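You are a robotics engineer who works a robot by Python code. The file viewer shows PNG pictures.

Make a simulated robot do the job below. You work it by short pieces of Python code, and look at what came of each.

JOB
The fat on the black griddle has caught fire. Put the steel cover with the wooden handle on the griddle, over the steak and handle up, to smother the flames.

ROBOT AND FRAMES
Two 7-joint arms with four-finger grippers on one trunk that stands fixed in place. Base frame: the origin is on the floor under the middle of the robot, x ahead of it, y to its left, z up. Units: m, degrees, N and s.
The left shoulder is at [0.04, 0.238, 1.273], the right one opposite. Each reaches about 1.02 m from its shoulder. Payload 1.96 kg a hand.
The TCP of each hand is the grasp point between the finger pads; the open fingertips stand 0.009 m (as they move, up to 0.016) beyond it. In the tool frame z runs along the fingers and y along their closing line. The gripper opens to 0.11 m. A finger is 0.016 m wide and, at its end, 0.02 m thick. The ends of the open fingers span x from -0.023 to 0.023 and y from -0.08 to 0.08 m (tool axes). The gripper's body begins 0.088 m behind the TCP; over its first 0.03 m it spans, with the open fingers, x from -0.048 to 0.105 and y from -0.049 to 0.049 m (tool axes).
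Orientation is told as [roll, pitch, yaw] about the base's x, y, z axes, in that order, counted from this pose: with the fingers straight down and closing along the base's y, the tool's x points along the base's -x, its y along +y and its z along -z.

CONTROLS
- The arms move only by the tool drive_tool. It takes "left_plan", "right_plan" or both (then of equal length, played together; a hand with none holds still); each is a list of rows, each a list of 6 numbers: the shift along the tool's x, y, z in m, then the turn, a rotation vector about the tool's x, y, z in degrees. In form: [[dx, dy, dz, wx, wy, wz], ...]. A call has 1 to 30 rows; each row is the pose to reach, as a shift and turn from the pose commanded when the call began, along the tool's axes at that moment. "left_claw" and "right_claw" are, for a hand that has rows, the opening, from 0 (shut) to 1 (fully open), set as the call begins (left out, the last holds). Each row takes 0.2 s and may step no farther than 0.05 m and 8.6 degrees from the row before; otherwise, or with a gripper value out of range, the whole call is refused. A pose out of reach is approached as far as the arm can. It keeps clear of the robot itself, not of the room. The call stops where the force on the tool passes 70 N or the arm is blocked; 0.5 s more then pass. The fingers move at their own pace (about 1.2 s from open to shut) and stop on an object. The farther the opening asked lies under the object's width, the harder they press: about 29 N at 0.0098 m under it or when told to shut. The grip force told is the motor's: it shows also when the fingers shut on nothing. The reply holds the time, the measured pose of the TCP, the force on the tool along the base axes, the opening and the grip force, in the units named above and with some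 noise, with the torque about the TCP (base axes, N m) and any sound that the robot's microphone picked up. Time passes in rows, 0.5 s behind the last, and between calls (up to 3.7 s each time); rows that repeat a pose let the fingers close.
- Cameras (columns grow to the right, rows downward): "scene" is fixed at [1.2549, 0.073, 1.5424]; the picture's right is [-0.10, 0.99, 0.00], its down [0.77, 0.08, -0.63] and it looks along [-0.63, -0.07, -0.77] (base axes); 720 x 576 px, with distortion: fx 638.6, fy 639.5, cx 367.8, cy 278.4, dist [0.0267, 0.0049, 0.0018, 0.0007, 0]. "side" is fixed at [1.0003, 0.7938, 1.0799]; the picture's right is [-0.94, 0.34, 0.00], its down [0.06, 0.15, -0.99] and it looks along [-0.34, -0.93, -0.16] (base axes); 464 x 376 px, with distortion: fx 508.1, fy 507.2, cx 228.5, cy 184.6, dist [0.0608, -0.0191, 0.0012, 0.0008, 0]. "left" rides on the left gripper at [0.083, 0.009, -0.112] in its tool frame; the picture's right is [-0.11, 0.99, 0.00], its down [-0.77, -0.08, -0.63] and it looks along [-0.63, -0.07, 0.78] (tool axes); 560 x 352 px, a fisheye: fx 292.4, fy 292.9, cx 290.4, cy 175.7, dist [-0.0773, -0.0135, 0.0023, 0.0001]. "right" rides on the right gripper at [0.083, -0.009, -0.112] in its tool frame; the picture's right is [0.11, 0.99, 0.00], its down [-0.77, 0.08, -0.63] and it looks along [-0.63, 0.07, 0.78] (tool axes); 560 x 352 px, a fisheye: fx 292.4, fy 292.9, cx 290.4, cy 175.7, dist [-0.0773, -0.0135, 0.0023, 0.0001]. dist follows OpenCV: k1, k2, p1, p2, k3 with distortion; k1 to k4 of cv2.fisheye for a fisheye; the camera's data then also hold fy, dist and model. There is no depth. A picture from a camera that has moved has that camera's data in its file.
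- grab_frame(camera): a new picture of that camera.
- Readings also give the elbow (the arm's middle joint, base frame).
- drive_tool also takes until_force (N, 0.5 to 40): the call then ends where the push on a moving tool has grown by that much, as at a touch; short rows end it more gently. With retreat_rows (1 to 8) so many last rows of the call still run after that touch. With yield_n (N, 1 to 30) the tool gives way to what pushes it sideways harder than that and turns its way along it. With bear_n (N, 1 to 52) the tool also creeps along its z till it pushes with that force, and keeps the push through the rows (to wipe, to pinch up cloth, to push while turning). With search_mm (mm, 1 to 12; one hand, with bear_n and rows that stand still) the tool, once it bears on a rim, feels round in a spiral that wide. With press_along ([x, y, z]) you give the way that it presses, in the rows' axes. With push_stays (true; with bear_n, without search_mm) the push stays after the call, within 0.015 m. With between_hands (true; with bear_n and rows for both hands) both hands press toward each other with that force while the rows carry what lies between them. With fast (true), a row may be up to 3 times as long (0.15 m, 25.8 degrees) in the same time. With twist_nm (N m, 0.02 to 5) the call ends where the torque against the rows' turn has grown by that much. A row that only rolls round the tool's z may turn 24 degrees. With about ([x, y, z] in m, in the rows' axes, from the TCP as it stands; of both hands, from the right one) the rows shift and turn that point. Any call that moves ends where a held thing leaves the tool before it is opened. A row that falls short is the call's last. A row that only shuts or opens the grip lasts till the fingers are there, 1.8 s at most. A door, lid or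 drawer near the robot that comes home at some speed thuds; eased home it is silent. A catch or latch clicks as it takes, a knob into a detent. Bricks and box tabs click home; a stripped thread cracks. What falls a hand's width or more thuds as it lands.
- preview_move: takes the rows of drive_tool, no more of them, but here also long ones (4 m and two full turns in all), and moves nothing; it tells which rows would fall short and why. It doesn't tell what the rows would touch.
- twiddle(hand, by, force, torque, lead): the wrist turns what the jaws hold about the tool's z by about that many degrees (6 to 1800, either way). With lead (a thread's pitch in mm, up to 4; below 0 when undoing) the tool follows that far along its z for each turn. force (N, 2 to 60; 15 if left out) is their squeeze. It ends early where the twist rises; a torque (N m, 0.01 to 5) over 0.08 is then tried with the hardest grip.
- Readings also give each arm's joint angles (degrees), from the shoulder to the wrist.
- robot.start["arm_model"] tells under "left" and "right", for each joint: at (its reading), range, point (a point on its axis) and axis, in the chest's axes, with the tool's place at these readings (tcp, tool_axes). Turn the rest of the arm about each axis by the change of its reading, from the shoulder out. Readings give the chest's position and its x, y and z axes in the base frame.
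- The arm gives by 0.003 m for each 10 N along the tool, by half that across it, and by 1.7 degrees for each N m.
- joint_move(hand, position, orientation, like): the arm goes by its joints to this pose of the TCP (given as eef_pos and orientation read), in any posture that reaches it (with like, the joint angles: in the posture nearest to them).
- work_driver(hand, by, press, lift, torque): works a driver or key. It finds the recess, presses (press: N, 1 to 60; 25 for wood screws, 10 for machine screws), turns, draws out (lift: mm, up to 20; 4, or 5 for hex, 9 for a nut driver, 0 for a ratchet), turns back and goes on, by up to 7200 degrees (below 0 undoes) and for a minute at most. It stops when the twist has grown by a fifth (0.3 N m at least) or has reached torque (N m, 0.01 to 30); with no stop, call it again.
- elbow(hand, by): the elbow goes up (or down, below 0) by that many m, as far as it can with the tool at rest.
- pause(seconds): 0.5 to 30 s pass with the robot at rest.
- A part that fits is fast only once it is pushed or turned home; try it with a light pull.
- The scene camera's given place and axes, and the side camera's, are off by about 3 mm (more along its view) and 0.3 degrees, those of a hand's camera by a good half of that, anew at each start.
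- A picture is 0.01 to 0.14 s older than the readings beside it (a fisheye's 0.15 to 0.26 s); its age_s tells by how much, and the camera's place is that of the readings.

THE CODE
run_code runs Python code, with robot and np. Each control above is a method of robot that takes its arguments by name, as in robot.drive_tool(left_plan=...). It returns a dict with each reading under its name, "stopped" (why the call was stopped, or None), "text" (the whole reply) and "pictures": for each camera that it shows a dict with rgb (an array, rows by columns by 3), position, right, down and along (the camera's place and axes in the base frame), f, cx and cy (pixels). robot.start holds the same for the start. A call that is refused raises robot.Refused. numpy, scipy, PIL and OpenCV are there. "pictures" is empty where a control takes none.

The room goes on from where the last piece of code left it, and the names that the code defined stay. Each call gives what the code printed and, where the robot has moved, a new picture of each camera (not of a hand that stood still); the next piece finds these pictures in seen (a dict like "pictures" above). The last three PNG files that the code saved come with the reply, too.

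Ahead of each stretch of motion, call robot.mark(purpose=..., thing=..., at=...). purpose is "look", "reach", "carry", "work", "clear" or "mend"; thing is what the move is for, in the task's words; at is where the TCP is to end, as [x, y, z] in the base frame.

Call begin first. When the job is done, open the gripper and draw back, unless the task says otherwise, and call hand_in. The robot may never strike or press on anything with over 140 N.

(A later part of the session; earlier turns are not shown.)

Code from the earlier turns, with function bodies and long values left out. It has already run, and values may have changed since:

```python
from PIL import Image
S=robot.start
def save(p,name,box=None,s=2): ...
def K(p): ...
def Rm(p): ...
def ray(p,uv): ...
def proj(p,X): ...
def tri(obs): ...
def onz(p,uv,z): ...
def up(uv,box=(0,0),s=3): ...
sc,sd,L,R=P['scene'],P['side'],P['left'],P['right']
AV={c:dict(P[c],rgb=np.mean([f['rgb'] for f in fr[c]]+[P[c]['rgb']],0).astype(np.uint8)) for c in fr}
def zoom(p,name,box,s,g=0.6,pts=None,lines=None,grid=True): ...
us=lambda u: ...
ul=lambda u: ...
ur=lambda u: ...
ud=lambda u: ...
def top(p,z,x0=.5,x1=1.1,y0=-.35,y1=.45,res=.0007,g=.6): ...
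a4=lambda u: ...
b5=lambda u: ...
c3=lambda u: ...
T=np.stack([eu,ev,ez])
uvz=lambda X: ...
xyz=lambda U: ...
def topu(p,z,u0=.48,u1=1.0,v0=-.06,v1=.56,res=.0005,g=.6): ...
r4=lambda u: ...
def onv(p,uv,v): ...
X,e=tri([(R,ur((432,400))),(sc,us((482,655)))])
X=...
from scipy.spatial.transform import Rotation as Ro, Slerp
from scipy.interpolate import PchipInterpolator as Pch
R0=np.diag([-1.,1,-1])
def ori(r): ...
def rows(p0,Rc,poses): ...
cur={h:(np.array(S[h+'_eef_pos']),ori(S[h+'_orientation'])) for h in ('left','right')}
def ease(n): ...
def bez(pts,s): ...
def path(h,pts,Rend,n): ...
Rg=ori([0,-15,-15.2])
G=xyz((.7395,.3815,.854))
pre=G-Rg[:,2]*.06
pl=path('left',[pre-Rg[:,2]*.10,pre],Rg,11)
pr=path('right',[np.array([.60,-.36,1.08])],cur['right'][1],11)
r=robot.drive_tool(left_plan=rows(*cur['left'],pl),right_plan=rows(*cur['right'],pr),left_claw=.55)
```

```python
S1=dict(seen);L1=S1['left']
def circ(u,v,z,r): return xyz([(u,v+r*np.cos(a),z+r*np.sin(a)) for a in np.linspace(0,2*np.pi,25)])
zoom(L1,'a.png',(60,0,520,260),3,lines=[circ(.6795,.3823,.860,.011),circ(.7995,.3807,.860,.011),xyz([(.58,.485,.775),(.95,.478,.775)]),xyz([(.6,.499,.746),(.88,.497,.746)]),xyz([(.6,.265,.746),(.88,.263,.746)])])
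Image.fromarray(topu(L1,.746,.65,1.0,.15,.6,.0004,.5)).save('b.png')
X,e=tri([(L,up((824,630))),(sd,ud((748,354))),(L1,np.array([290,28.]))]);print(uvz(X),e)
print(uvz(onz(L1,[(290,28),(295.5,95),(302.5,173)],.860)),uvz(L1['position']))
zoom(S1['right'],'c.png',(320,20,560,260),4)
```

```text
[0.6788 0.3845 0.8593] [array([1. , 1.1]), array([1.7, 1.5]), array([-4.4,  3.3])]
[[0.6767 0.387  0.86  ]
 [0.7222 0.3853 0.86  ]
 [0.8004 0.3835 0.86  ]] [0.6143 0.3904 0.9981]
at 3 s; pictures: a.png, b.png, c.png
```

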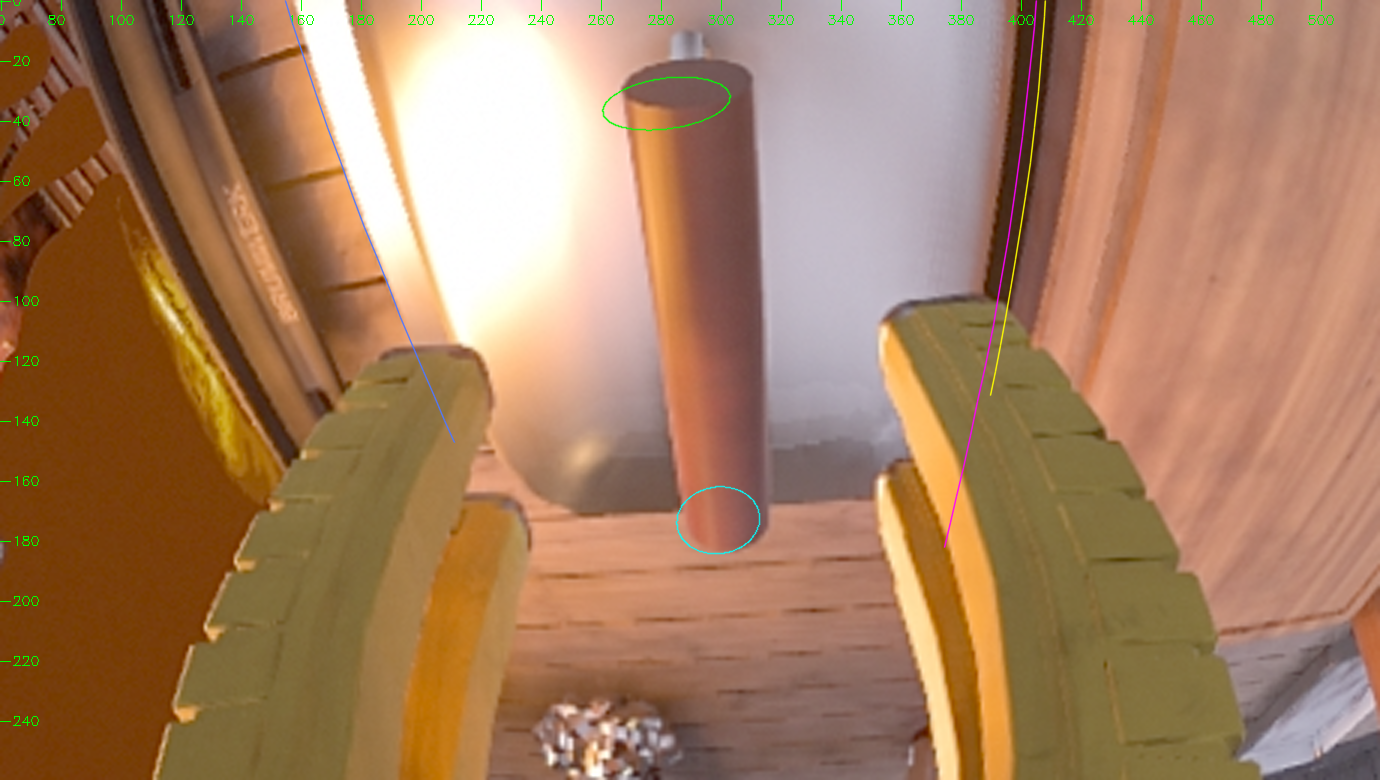

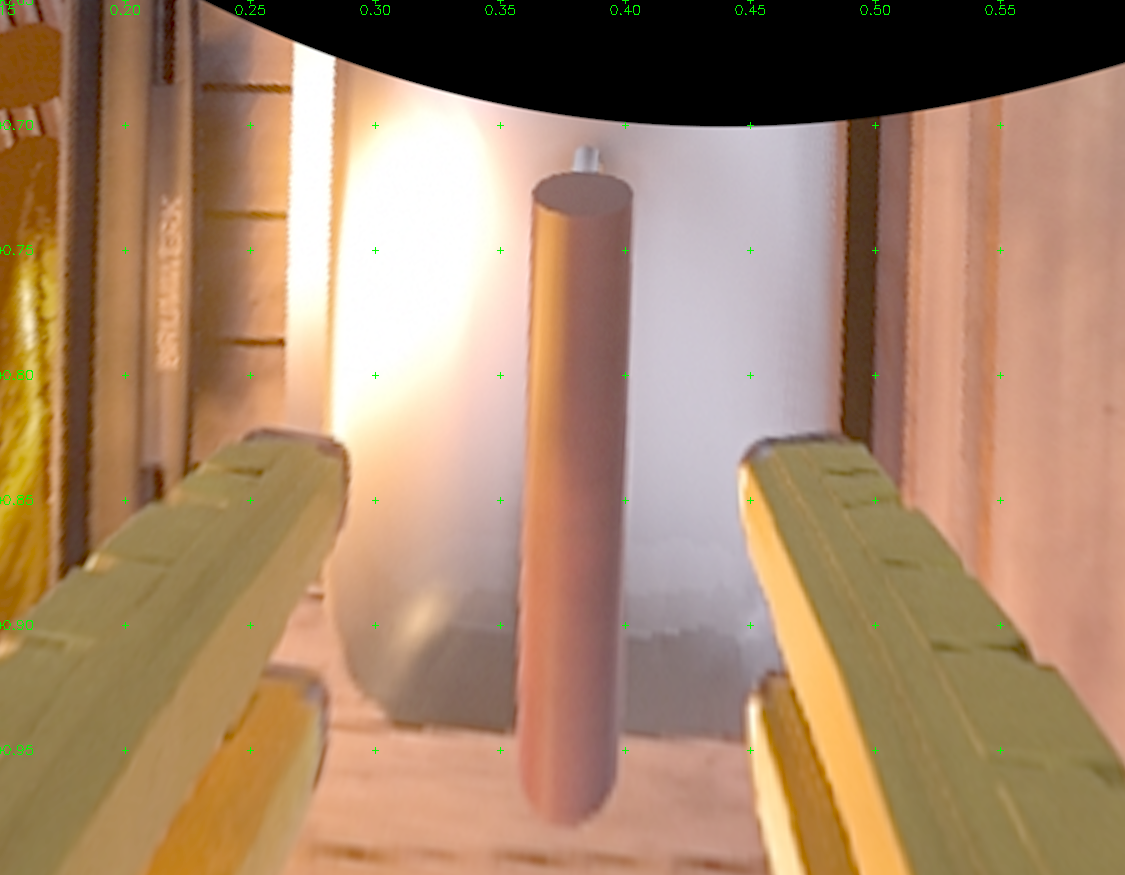

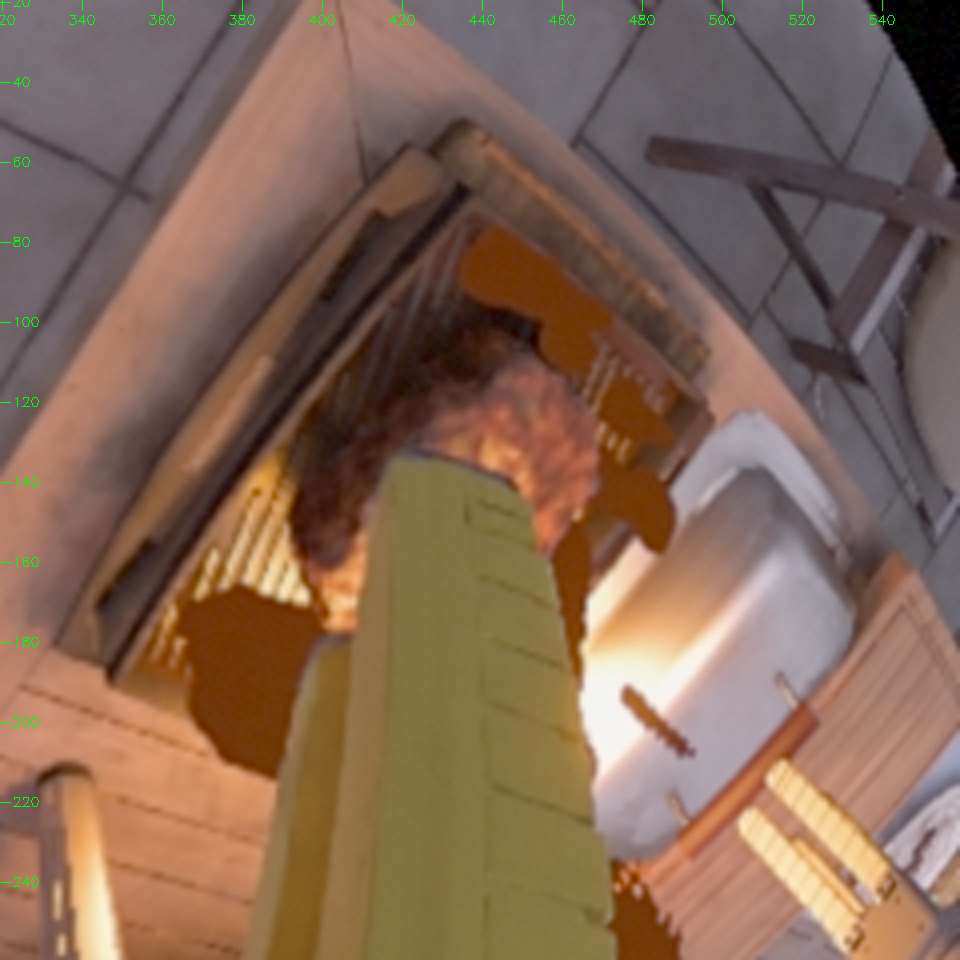

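```python
pm,Rmm=np.array(r['left_eef_pos']),ori(r['left_orientation'])
print(uvz(pm),uvz(pre))
camt=np.array([.083,.009,-.112])
print('cam from reading',uvz(pm+Rmm@camt),'cmd',uvz(pre+Rg@camt),'pic',uvz(L1['position']))
Lt=dict(L1,position=camt,right=np.array([-.106,.994,0]),down=np.array([-.7725,-.0824,-.6293]),along=np.array([-.6257,-.0667,.7772]))
print(Rg.T@Rm(L1))
print(proj(Lt,[(x,y,.01) for x in (.015,-.015) for y in (-.0305,0,.0305)]))
gs=[robot.grab_frame(camera='left')['pictures']['left'] for i in range(4)]
for g in gs: print(uvz(g['position']),g['right'])
tips=[pre+Rg@np.array([x,y,.014]) for x in (.023,-.023) for y in (-.0305,.0305)]
zoom(S1['scene'],'a.png',(420,260,600,430),6,pts=tips,lines=[circ(.6795,.3823,.860,.011),circ(.7995,.3807,.860,.011)])
zoom(S1['side'],'b.png',(130,200,290,320),7,pts=tips,lines=[circ(.6795,.3823,.860,.011),circ(.7995,.3807,.860,.011)])
```

```text
[0.7249 0.3802 0.9119] [0.724  0.3816 0.912 ]
cam from reading [0.6157 0.39   0.9986] cmd [0.6149 0.3916 0.9987] pic [0.6143 0.3904 0.9981]
[[-0.1014 -0.7742 -0.6248]
 [ 0.9948 -0.0782 -0.0645]
 [ 0.0012 -0.6281  0.7781]]
[[225.4163 133.0755]
 [286.7599 126.3904]
 [349.9352 121.4109]
 [237.9339 179.6773]
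 [293.09   175.0871]
 [349.4075 170.4121]]
[0.6143 0.3904 0.9981] [0.3556 0.9342 0.0251]
[0.6143 0.3904 0.9981] [0.3556 0.9342 0.0251]
[0.6143 0.3904 0.9981] [0.3556 0.9342 0.0251]
[0.6143 0.3904 0.9981] [0.3556 0.9342 0.0251]
at 3 s; pictures: a.png, b.png
```

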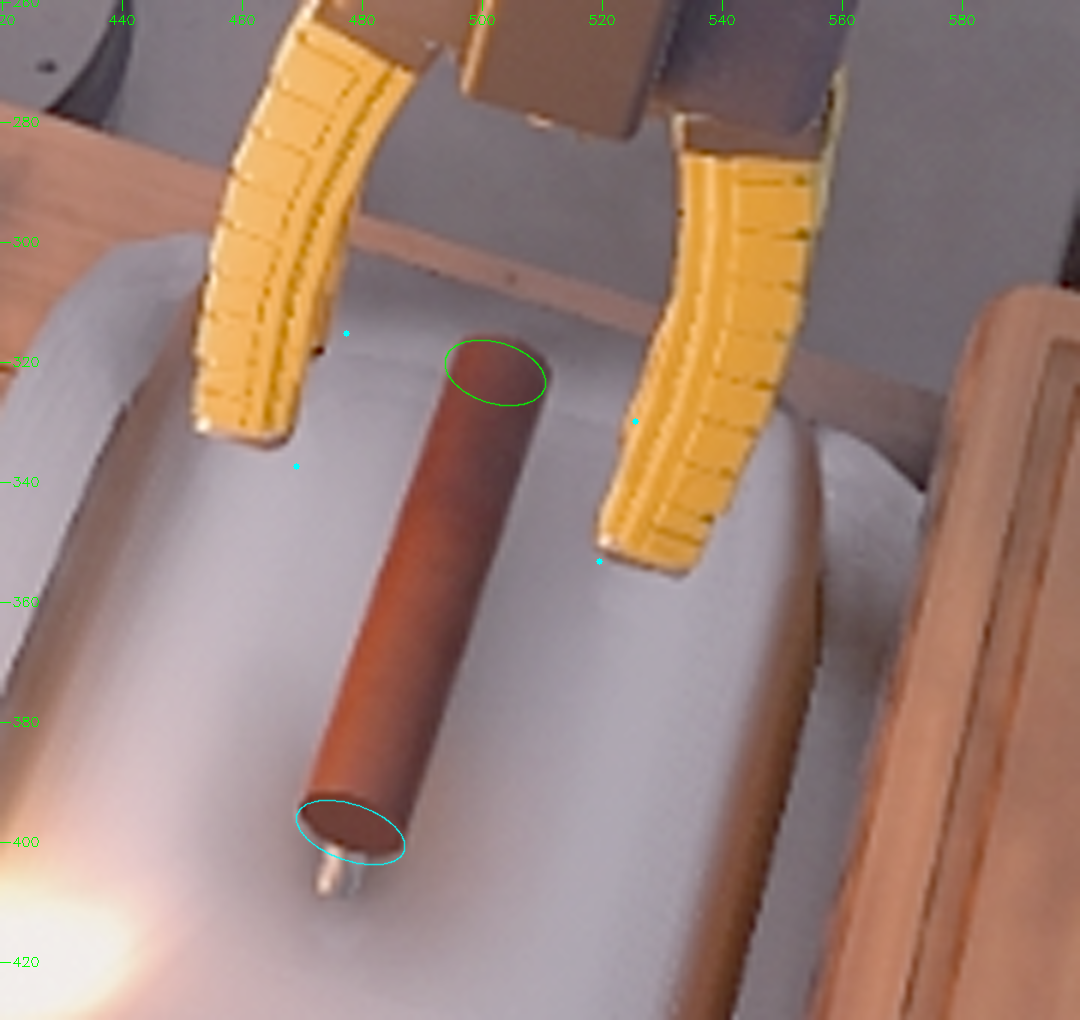

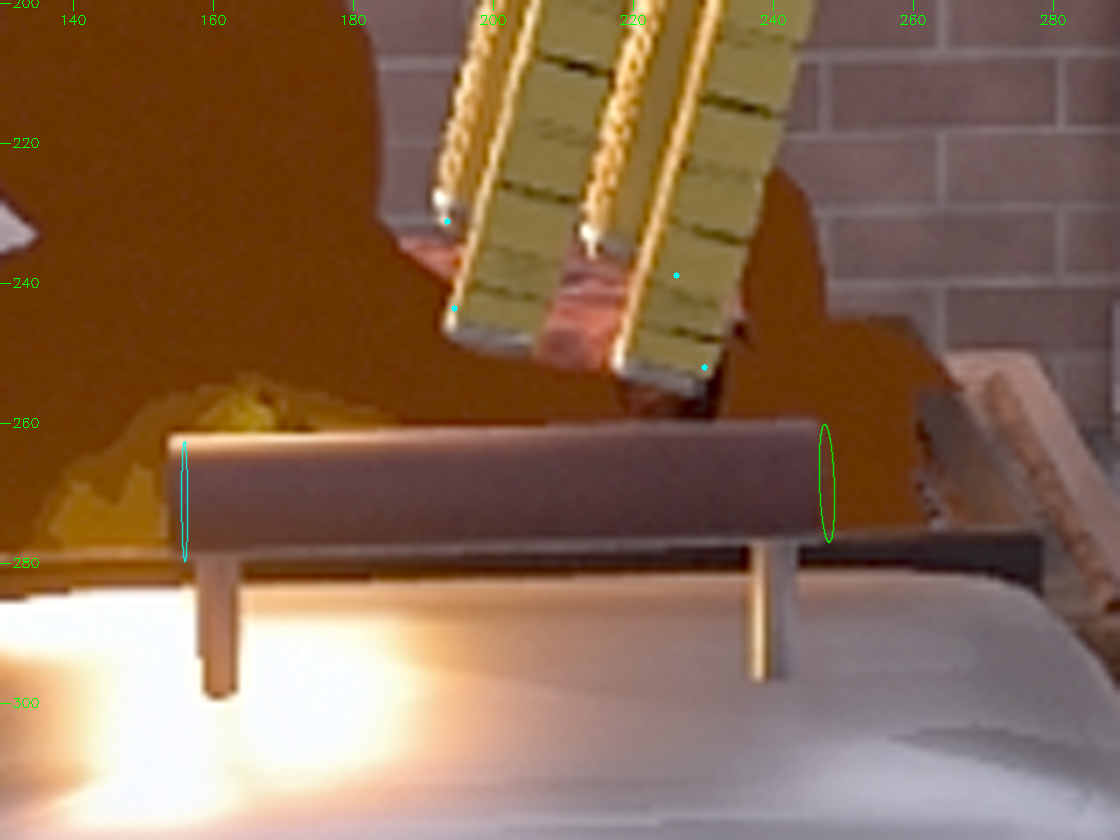

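```python
Rg=ori([0,-15,-15.8]); G=xyz((.7395,.384,.855))
pl=path('left',[G],Rg,5)
robot.mark(purpose='reach',thing='wooden handle of the steel cover',at=list(map(float,G)))
r=robot.drive_tool(left_plan=rows(*cur['left'],pl)); cur['left']=pl[-1]
print(r['stopped'],r['left_eef_pos'],r['left_ft_force'])
if r['stopped'] is None and np.linalg.norm(r['left_ft_force'])<6:
    r=robot.drive_tool(left_plan=[[0]*6],left_claw=0)
    print(r['text'])
```

```text
None [0.8126, 0.1825, 0.8546] [0.4, -0.2, 0.0]
t: 6.3
left_eef_pos: [0.8128, 0.1828, 0.8548]
left_orientation: [-0.2, -14.9, -15.5]
left_ft_force: [-0.3, -0.1, 0.5]
left_mean force: [0.02, -0.04, -0.26]
left_torque: [0.0, 0.05, 0.03]
left_width: 0.0025
left_gripper_force: 23.5
left_joint angles: [62.7, 15.0, -56.1, 49.3, 77.7, -90.6, 37.6]
left_elbow: [0.4348, 0.3274, 1.0912]
right_eef_pos: [0.6002, -0.3614, 1.079]
right_orientation: [0.0, 0.1, 3.9]
right_ft_force: [-0.4, 0.3, 0.0]
right_mean force: [0.06, 0.08, 0.09]
right_torque: [-0.02, -0.04, 0.03]
right_width: 0.11
right_gripper_force: 0.1
right_joint angles: [95.5, 53.5, -93.0, 97.1, 129.4, -110.9, 75.6]
right_elbow: [0.3271, -0.5752, 1.3003]
left joints allow a turn about the tool's z of: [210.0, -140.0]
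chest position: [-0.0003, -0.0003, 1.2721]
chest axes: [[1.0, 0.0, -0.0002], [0.0, 1.0, 0.0], [0.0002, 0.0, 1.0]]
at 6 s; pictures: scene, left, side
```

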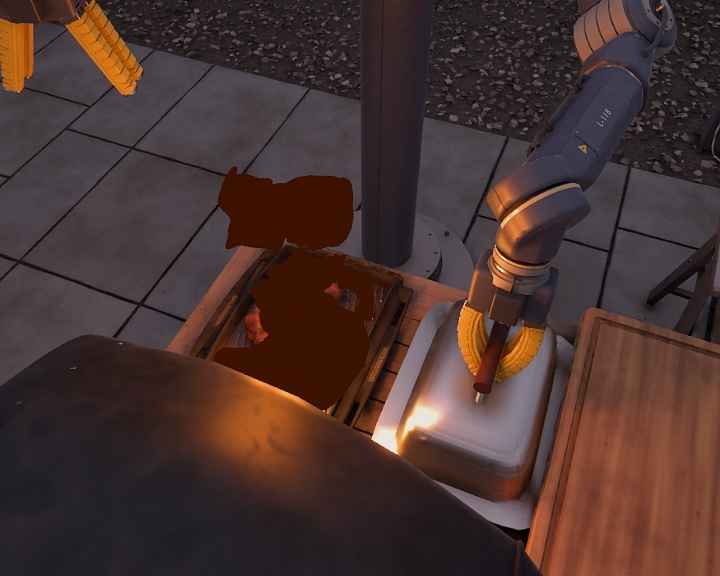

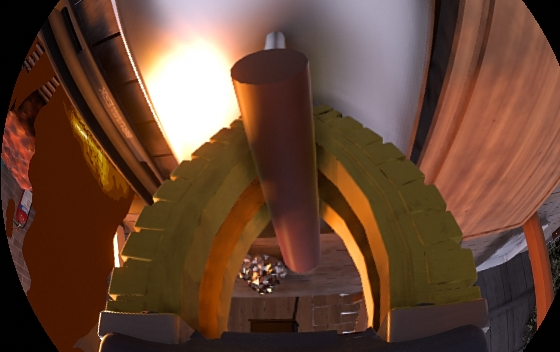

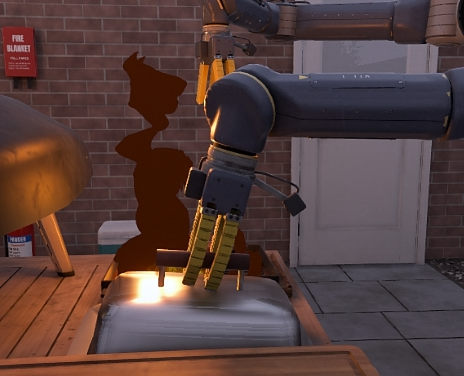

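```python
S2=dict(seen);L2=S2['left']
g=robot.grab_frame(camera='side');print({k:v for k,v in g.items() if k!='pictures'})
hl=[circ(.6795,.3823,.860,.011),circ(.7995,.3807,.860,.011)]
zoom(S2['scene'],'a.png',(360,270,600,550),4,lines=hl)
zoom(S2['side'],'b.png',(70,180,330,370),5,lines=hl)
zoom(L2,'c.png',(40,0,520,320),3,lines=hl)
```

```text
{'stopped': None, 'text': 'taken', 'taken': ''}
at 6 s; pictures: a.png, b.png, c.png
```

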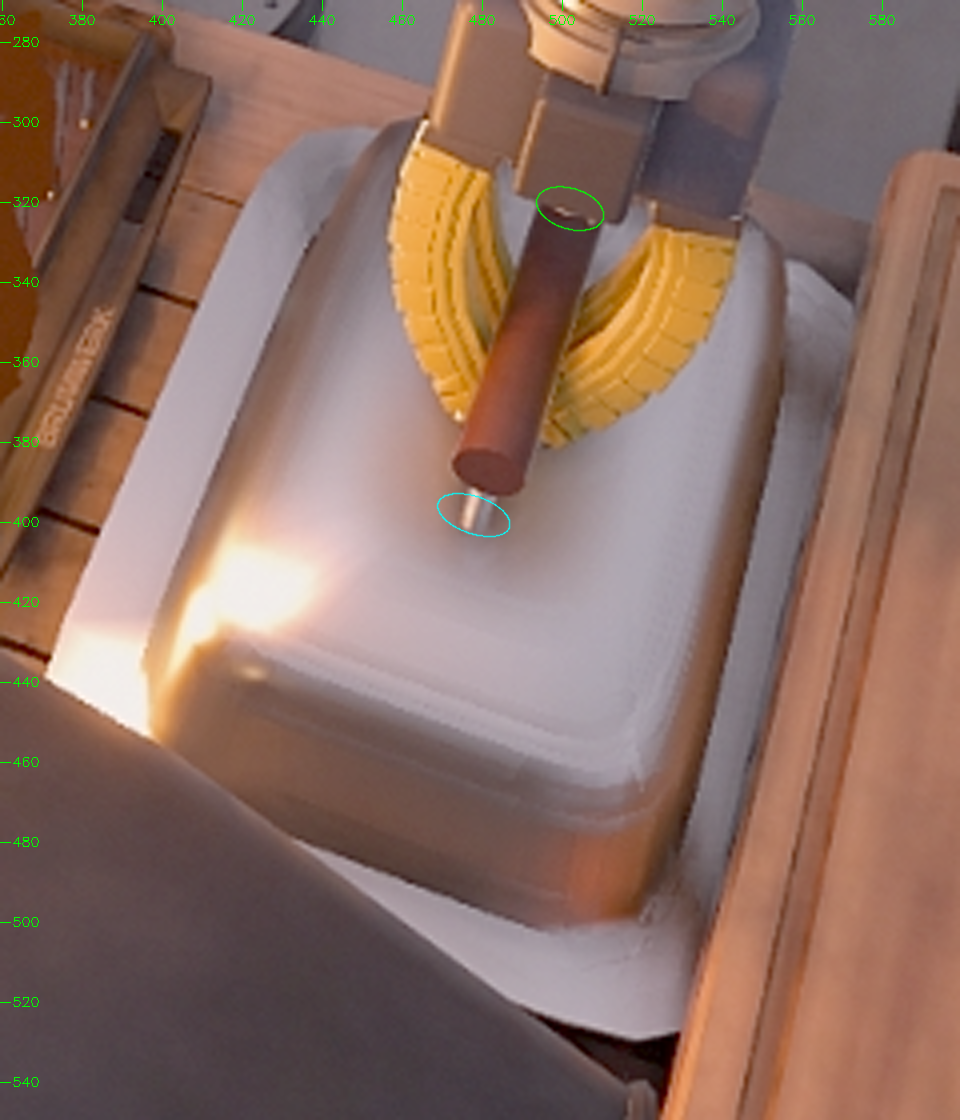

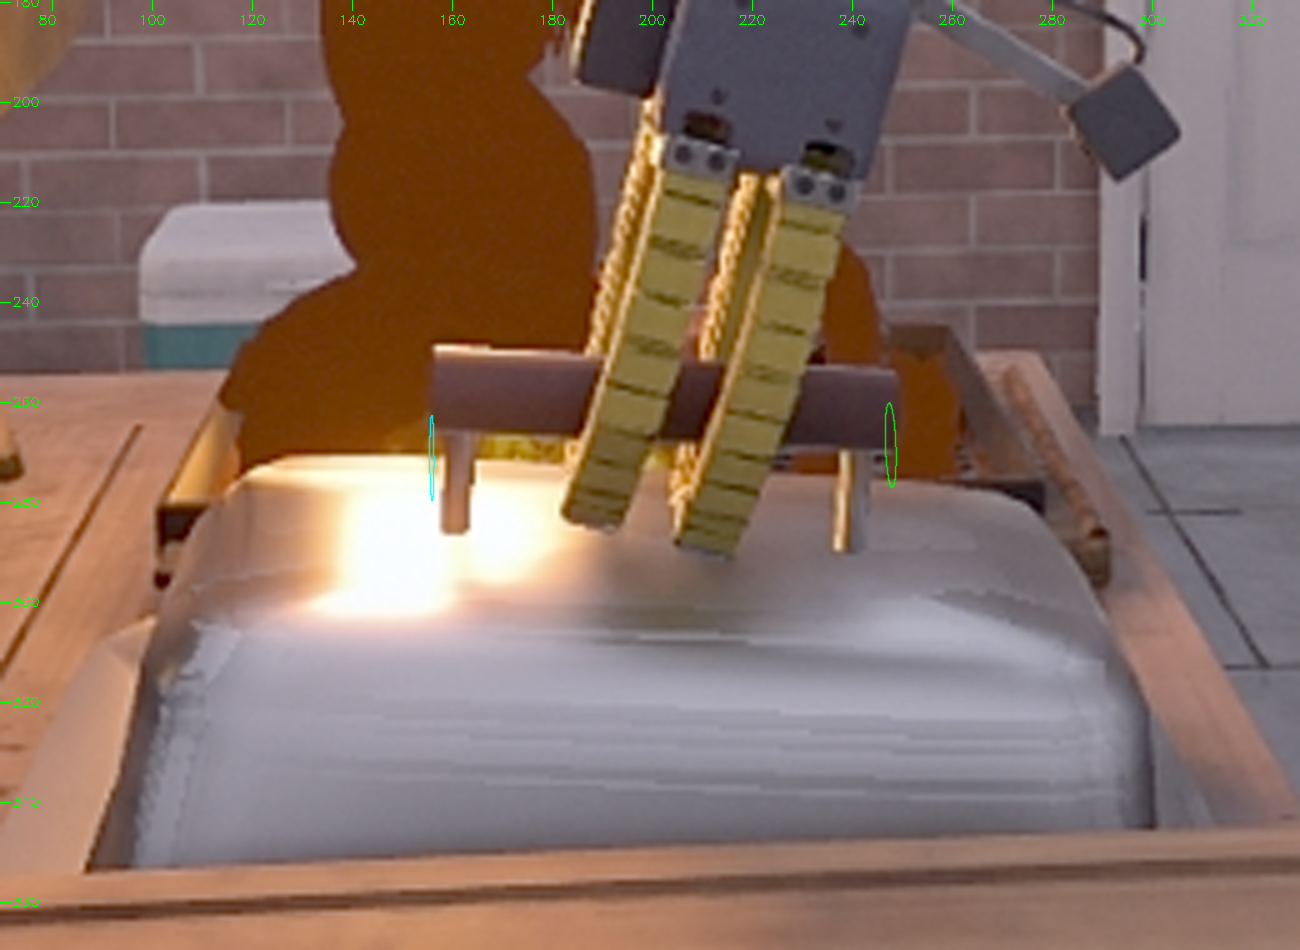

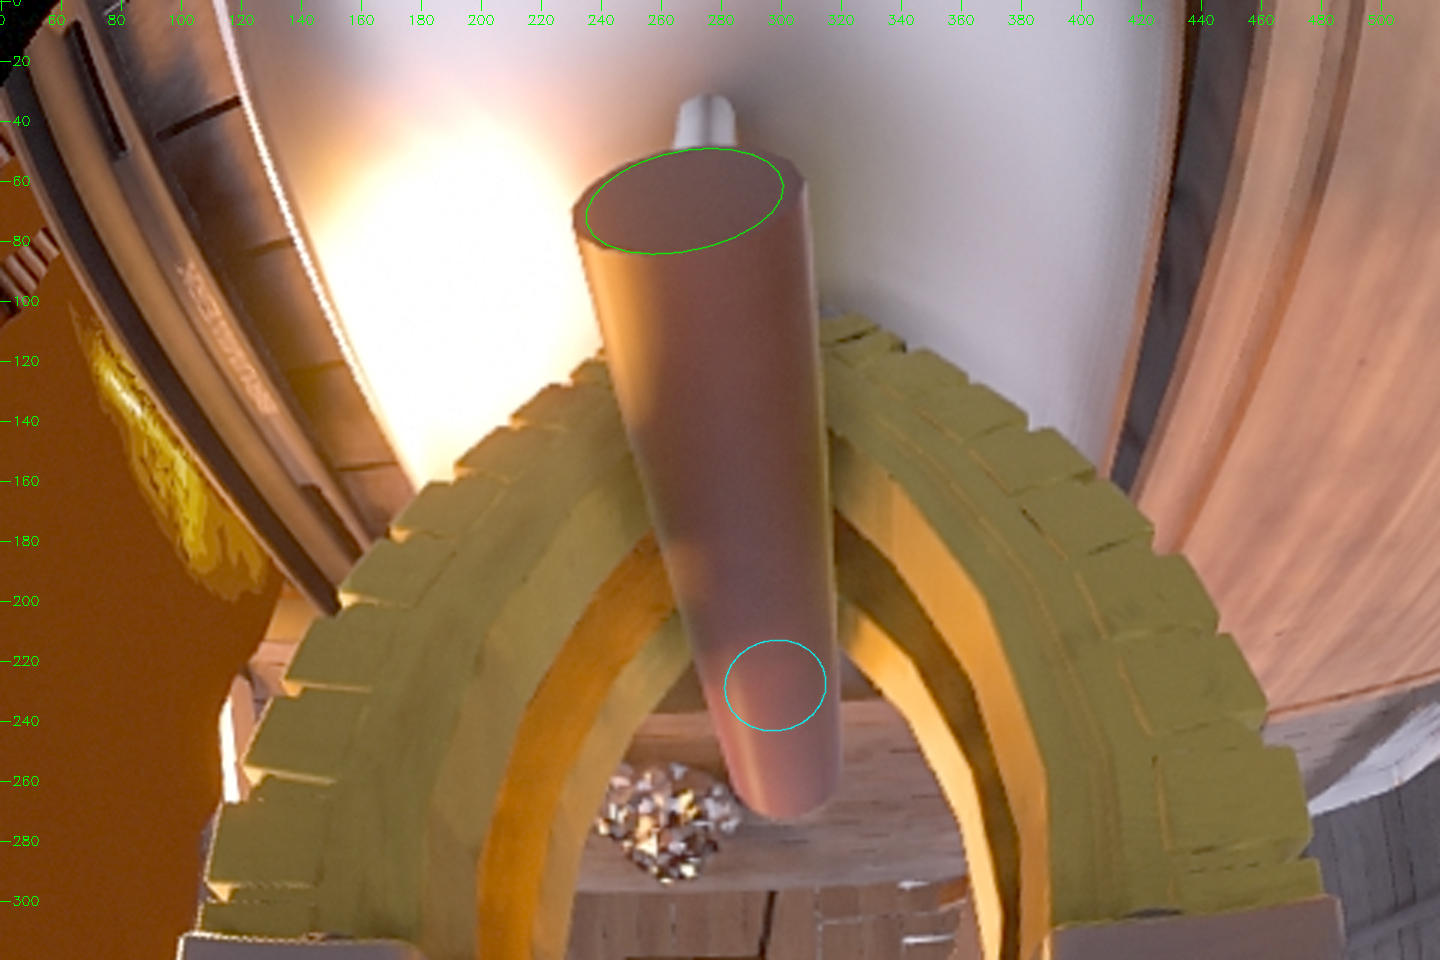

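```python
for lean in (0,2,4,6,8):
    Rq=ori([0,-lean,-15.2])
    ps=[(xyz((.735,.365,.86)),Rq),(xyz((.73,.34,.95)),Rq),(xyz((.7435,.1145,.95)),Rq),(xyz((.7435,.1145,.88)),Rq)]
    print(lean,robot.preview_move(left_plan=rows(*cur['left'],ps))['text'])
r=robot.pause(seconds=0.5);print(r['text'])
```

```text
0 left hand would fall short: row 4 (row 4: the arm is stretched; short by 0.01 m and 0.0 degrees; no clear posture reaches the last pose from here; it does with the tool turned by [-8.0, -29.0, 0.0] degrees about the base axes)
2 every row is in reach
4 every row is in reach
6 every row is in reach
8 every row is in reach
t: 6.8
left_eef_pos: [0.8129, 0.1828, 0.855]
left_orientation: [-0.1, -14.9, -15.5]
left_ft_force: [-0.3, 0.4, -0.4]
left_mean force: [-0.33, 0.05, -0.13]
left_torque: [0.03, 0.05, 0.01]
left_width: 0.0025
left_gripper_force: 23.6
left_joint angles: [62.8, 15.0, -56.1, 49.2, 77.7, -90.6, 37.6]
left_elbow: [0.4352, 0.3276, 1.0941]
right_eef_pos: [0.6002, -0.3614, 1.079]
right_orientation: [0.0, 0.1, 3.9]
right_ft_force: [0.5, -0.3, -0.3]
right_mean force: [0.08, 0.19, 0.28]
right_torque: [-0.01, -0.01, 0.01]
right_width: 0.11
right_gripper_force: 0.1
right_joint angles: [95.5, 53.5, -93.0, 97.1, 129.4, -110.9, 75.6]
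right_elbow: [0.3271, -0.5752, 1.3003]
chest position: [-0.0003, -0.0002, 1.2721]
chest axes: [[1.0, 0.0, -0.0002], [0.0, 1.0, 0.0], [0.0002, 0.0, 1.0]]
at 7 s; pictures: scene, side
```

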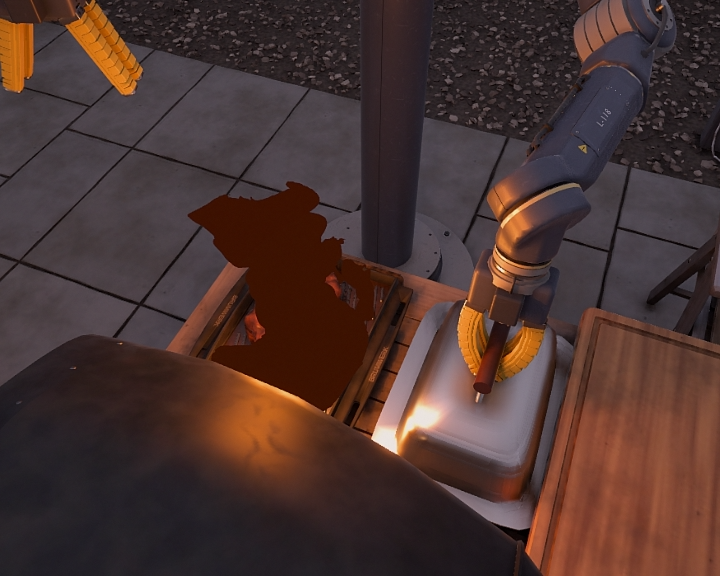

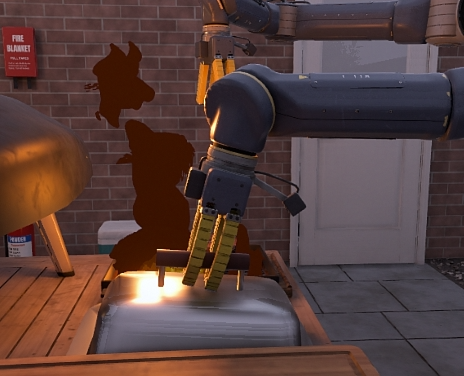

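```python
from scipy.optimize import least_squares
C0=np.array([.7395,.3825,.746])  # cover origin (flange centre), table axes
Rc0=Ro.from_euler('z',-1.0,degrees=True).as_matrix()
loc=lambda U:(np.array(U)-C0)@Rc0
q=[(0,-.1185),(.10,-.118),(.12,-.1155),(.138,-.110),(.151,-.101),(.159,-.083),(.161,-.063),(.161,0)]
q=q+[(a,-b) for a,b in q[::-1][1:]]; q=q+[(-a,b) for a,b in q[::-1][1:]]
FL=np.array([(a-.002,b,0) for a,b in q])
Hn,Hf,Pn,Pf=[np.array(a) for a in [(-.06,0,.114),(.06,0,.114),(-.052,0,.076),(.052,0,.076)]]
def W(pose,M): return xyz(np.array(M)@pose[1].T+pose[0])
pose0=(C0,Rc0)
s4=lambda u:up(u,(360,270),4); d5=lambda u:up(u,(70,180),5); l3=lambda u:up(u,(40,0),3)
obs=[(sc,Hf,up((955,590),(160,200)),s4((488,471))),(sc,Pf,up((947,625),(160,200)),s4((476,526))),
 (sd,Hf,ud((378,362)),d5((432,388))),(sd,Hn,ud((748,354)),d5((896,411))),(sd,Pf,ud((406,477)),d5((455,531))),(sd,Pn,ud((719,467)),d5((846,550)))]
def dline(p,X,uv):
    X=np.vstack([np.linspace(X[j],X[j+1],60) for j in range(len(X)-1)]);u=proj(p,X)
    i=min(np.argmin(np.linalg.norm(u-uv,axis=1)),len(u)-3);t=u[i+2]-u[i];t/=np.linalg.norm(t)
    return t[0]*(uv-u[i])[1]-t[1]*(uv-u[i])[0]
edge=[s4(u) for u in [(50,665),(150,415),(240,210),(345,127),(800,263),(560,1022),(640,1039)]]
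def mk(x): return (C0+x[:3],Ro.from_rotvec(x[3:]).as_matrix()@Rc0)
def res(x):
    ps=mk(x);o=[]
    for p,M,a,b in obs: o+=list((proj(p,W(ps,M))-proj(p,W(pose0,M)))[0]-(b-a))
    o+=list(.2*(proj(L2,W(ps,Hn))[0]-l3((690,200))))
    o+=[dline(sc,W(ps,FL),e)*.7 for e in edge]
    return o
f=least_squares(res,np.array([0,0,.012,0,-.07,0]),diff_step=None,x_scale=.01)
pose1=mk(f.x);print(pose1[0],Ro.from_matrix(pose1[1]).as_euler('xyz',degrees=True),np.round(f.fun,1))
print(uvz(W(pose1,FL)).min(0),uvz(W(pose1,FL)).max(0))
def cl(ps): return [W(ps,FL),W(ps,[Pn,Hn+[.008,0,0],Hn,Hf,Hf-[.008,0,0],Pf])]
zoom(AV['scene'],'a.png',(360,270,600,550),4,lines=cl(pose0))
zoom(seen['scene'],'b.png',(360,270,600,550),4,lines=cl(pose1))
zoom(seen['side'],'c.png',(50,180,330,370),5,lines=cl(pose1))
```

```text
[0.7454 0.382  0.7597] [-0.5468 -4.627   0.0595] [ 0.6 -0.6 -0.4  0.   0.5 -0.2  0.2 -0.   0.6  0.5  0.6 -0.1 -0.6  0.8
  0.1  0.  -0.5  0.3 -0.5 -1.2 -1.6]
[0.5829 0.2635 0.7459] [0.9039 0.5005 0.7731]
at 7 s; pictures: a.png, b.png, c.png
```

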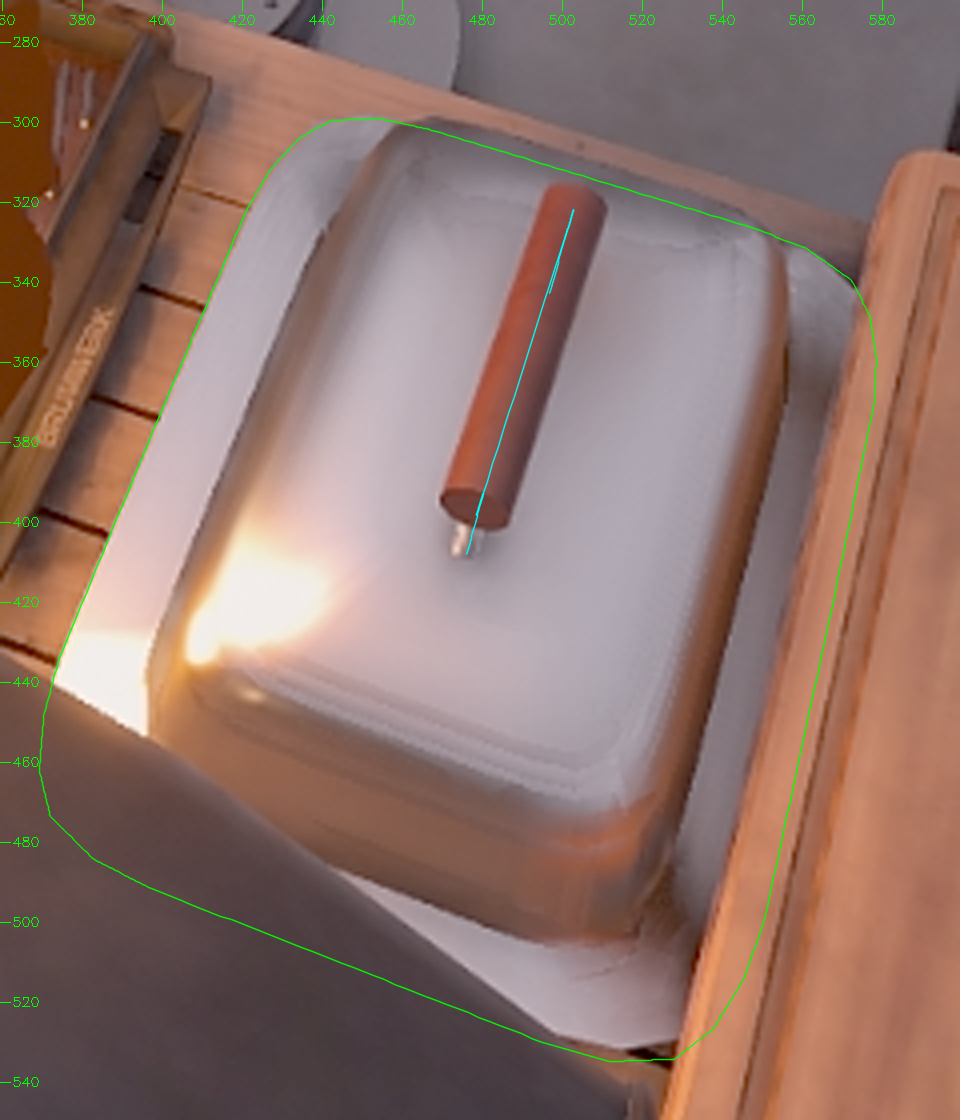

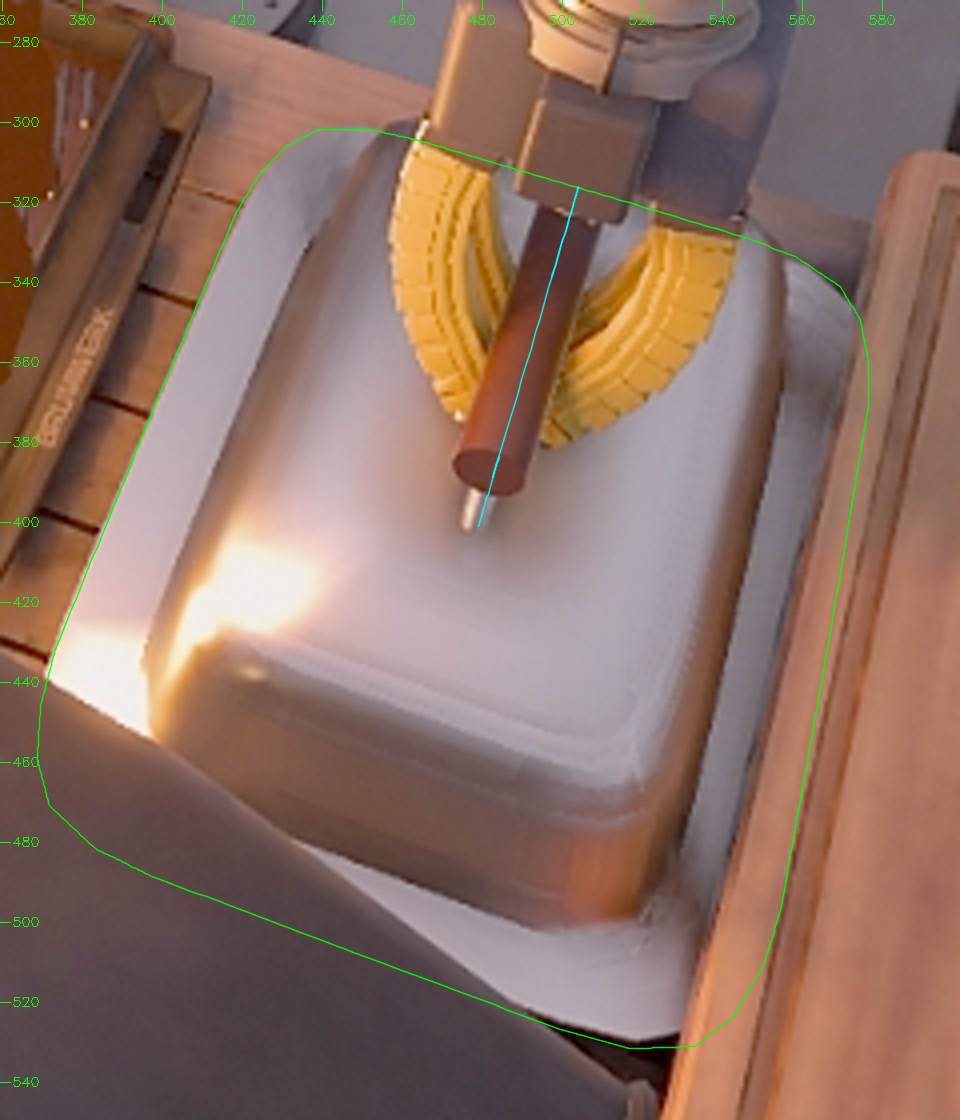

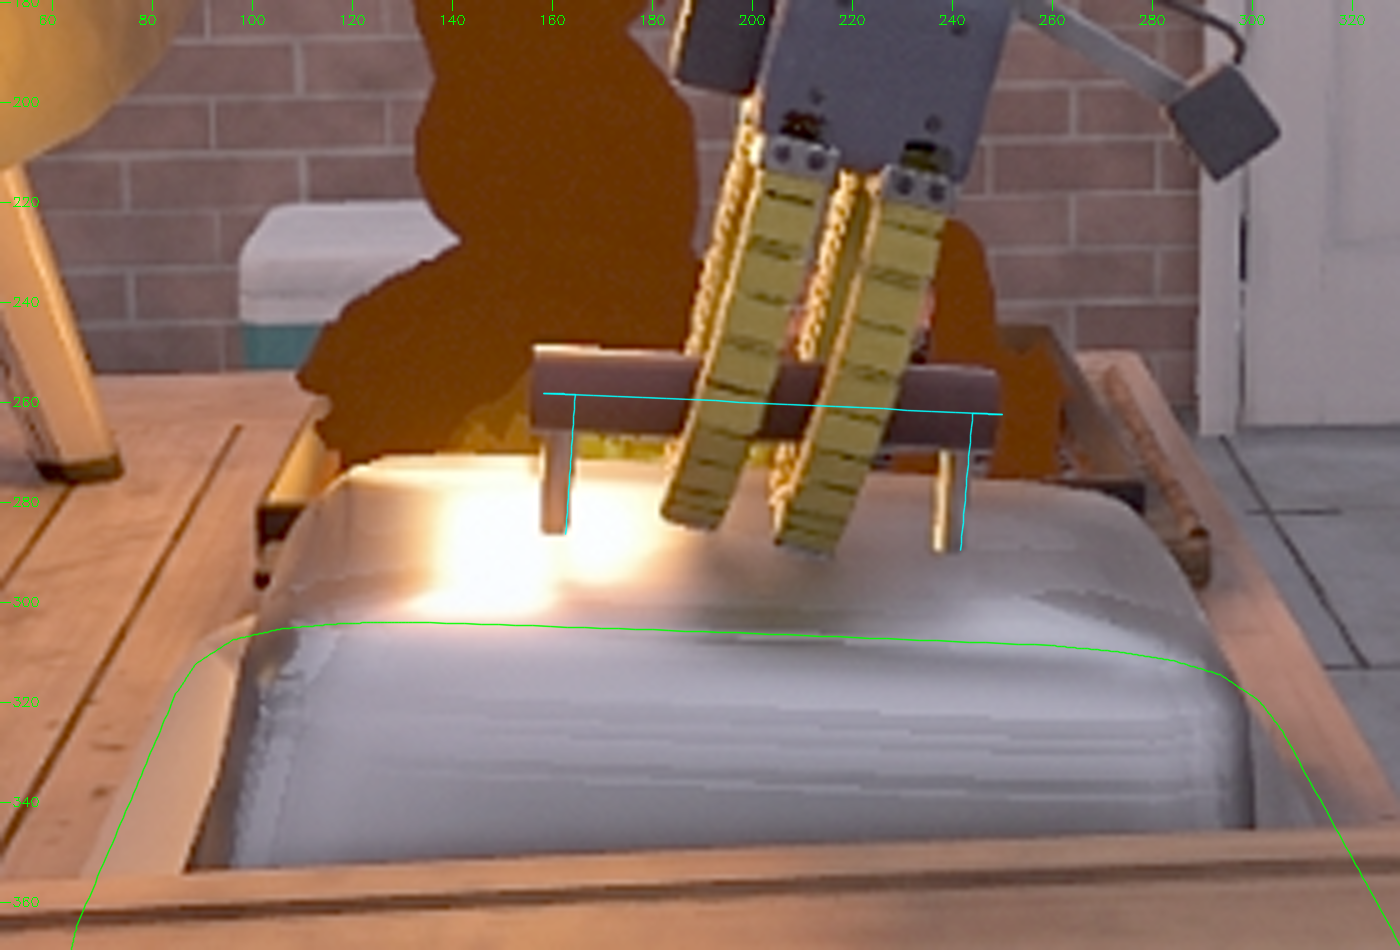

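```python
def grasp_rel(pose):
    Rw=T.T@pose[1];pw=xyz(pose[0]);return Rw.T@(cur['left'][0]-pw),Rw.T@cur['left'][1]
rel=grasp_rel(pose1)
def tcp_of(pose):
    Rw=T.T@pose[1];return xyz(pose[0])+Rw@rel[0],Rw@rel[1]
LE=np.array([0,.1185,0])
def pose_le(k):
    Rr=Ro.from_euler('xyz',k[3:],degrees=True).as_matrix();return (np.array(k[:3])-Rr@LE,Rr)
k0=np.r_[pose1[0]+pose1[1]@LE,Ro.from_matrix(pose1[1]).as_euler('xyz',degrees=True)]
keys=np.array([k0,[.742,.495,.758,-4.5,-2.3,-.3],[.738,.484,.758,-9.5,-.5,-.6],[.736,.468,.760,-11,0,-.6],[.735,.457,.782,-10.5,0,-.5]])
sp=Pch([0,3,5.3,7.5,10],keys)
cps=[pose_le(sp(t)) for t in range(1,11)]
for c in cps:
    U=uvz(W(c,FL));print(U[:,1].min().round(3),U[U[:,1].argmin(),2].round(3),U[:,1].max().round(3),U[U[:,1].argmax(),2].round(3),U[:,2].min().round(3),uvz(tcp_of(c)[0]))
pl=[tcp_of(c) for c in cps]
pv=robot.preview_move(left_plan=rows(*cur['left'],pl))['text'];print(pv)
goal=(np.array([.7435,.1145,.786]),Ro.from_euler('z',.2,degrees=True).as_matrix())
if 'every row' in pv:
    robot.mark(purpose='carry',thing='steel cover',at=list(map(float,tcp_of(goal)[0])))
    r=robot.drive_tool(left_plan=rows(*cur['left'],pl));cur['left']=pl[-1];print(pl[-1][0],r['text'])
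```

```text
0.263 0.765 0.5 0.758 0.748 [0.7395 0.3849 0.8569]
0.261 0.77 0.498 0.758 0.751 [0.7393 0.3852 0.8594]
0.259 0.78 0.495 0.754 0.753 [0.7391 0.3855 0.8624]
0.256 0.788 0.491 0.756 0.755 [0.7385 0.3859 0.8667]
0.251 0.796 0.486 0.757 0.757 [0.7379 0.3849 0.8709]
0.245 0.801 0.48 0.758 0.758 [0.7375 0.3805 0.873 ]
0.238 0.804 0.472 0.759 0.759 [0.7371 0.374  0.8752]
0.232 0.807 0.466 0.762 0.762 [0.7366 0.3683 0.8779]
0.227 0.815 0.461 0.77 0.77 [0.7362 0.3633 0.8859]
0.224 0.825 0.457 0.782 0.782 [0.736  0.359  0.8973]
every row is in reach
[0.803  0.1604 0.8973] t: 9.3
left_eef_pos: [0.8023, 0.1606, 0.9001]
left_orientation: [-10.2, -10.6, -14.4]
left_ft_force: [0.3, -1.1, -5.2]
left_torque: [0.01, 0.05, -0.03]
left_width: 0.0011
left_gripper_force: 23.4
left_joint angles: [65.7, 13.9, -51.3, 46.6, 90.3, -99.9, 38.0]
left_elbow: [0.4453, 0.3196, 1.1117]
right_eef_pos: [0.6003, -0.3613, 1.079]
right_orientation: [0.0, 0.1, 3.9]
right_ft_force: [-0.3, 0.5, 0.4]
right_torque: [0.01, 0.02, 0.0]
right_width: 0.11
right_gripper_force: 0.0
right_joint angles: [95.5, 53.5, -93.0, 97.1, 129.4, -110.9, 75.6]
right_elbow: [0.3271, -0.5752, 1.3003]
left joints allow a turn about the tool's z of: [210.0, -130.0]
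chest position: [-0.0002, -0.0001, 1.2721]
chest axes: [[1.0, 0.0, -0.0003], [0.0, 1.0, -0.0001], [0.0003, 0.0001, 1.0]]
at 9 s; pictures: scene, left, side
```

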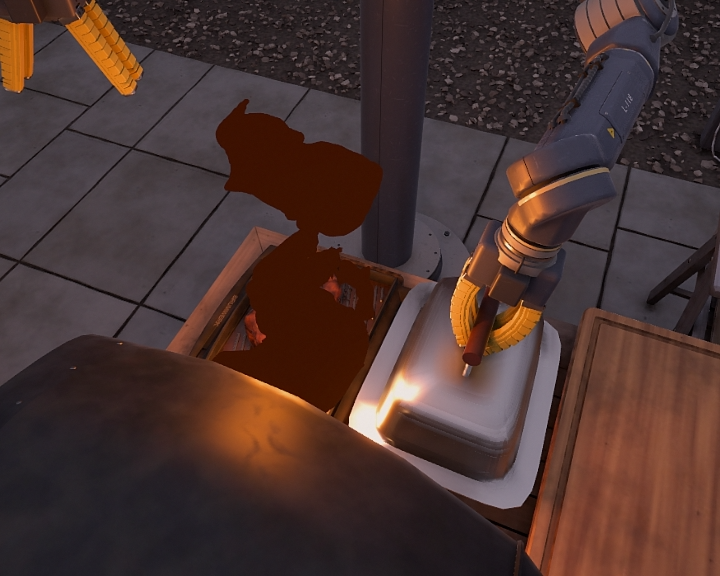

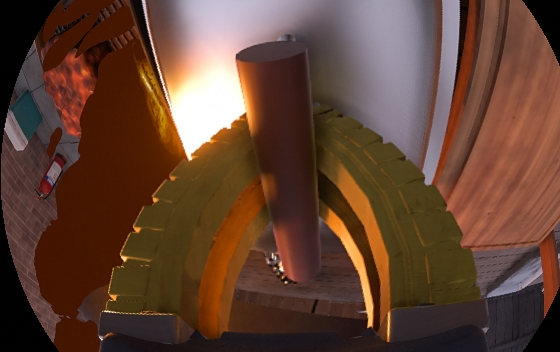

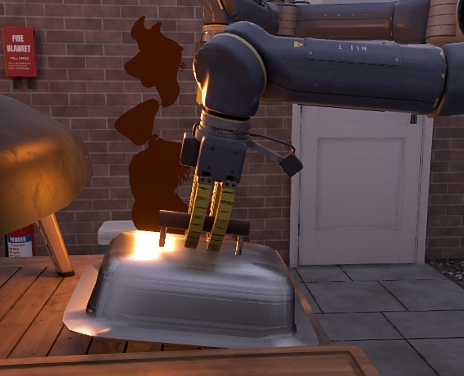

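```python
S3=dict(seen);L3=S3['left']
zoom(S3['scene'],'a.png',(330,260,580,530),4,lines=cl(cps[-1]))
zoom(S3['side'],'b.png',(50,180,330,370),5,lines=cl(cps[-1]))
zoom(L3,'c.png',(40,0,520,320),3,lines=cl(cps[-1]))
```

```text
at 9 s; pictures: a.png, b.png, c.png
```

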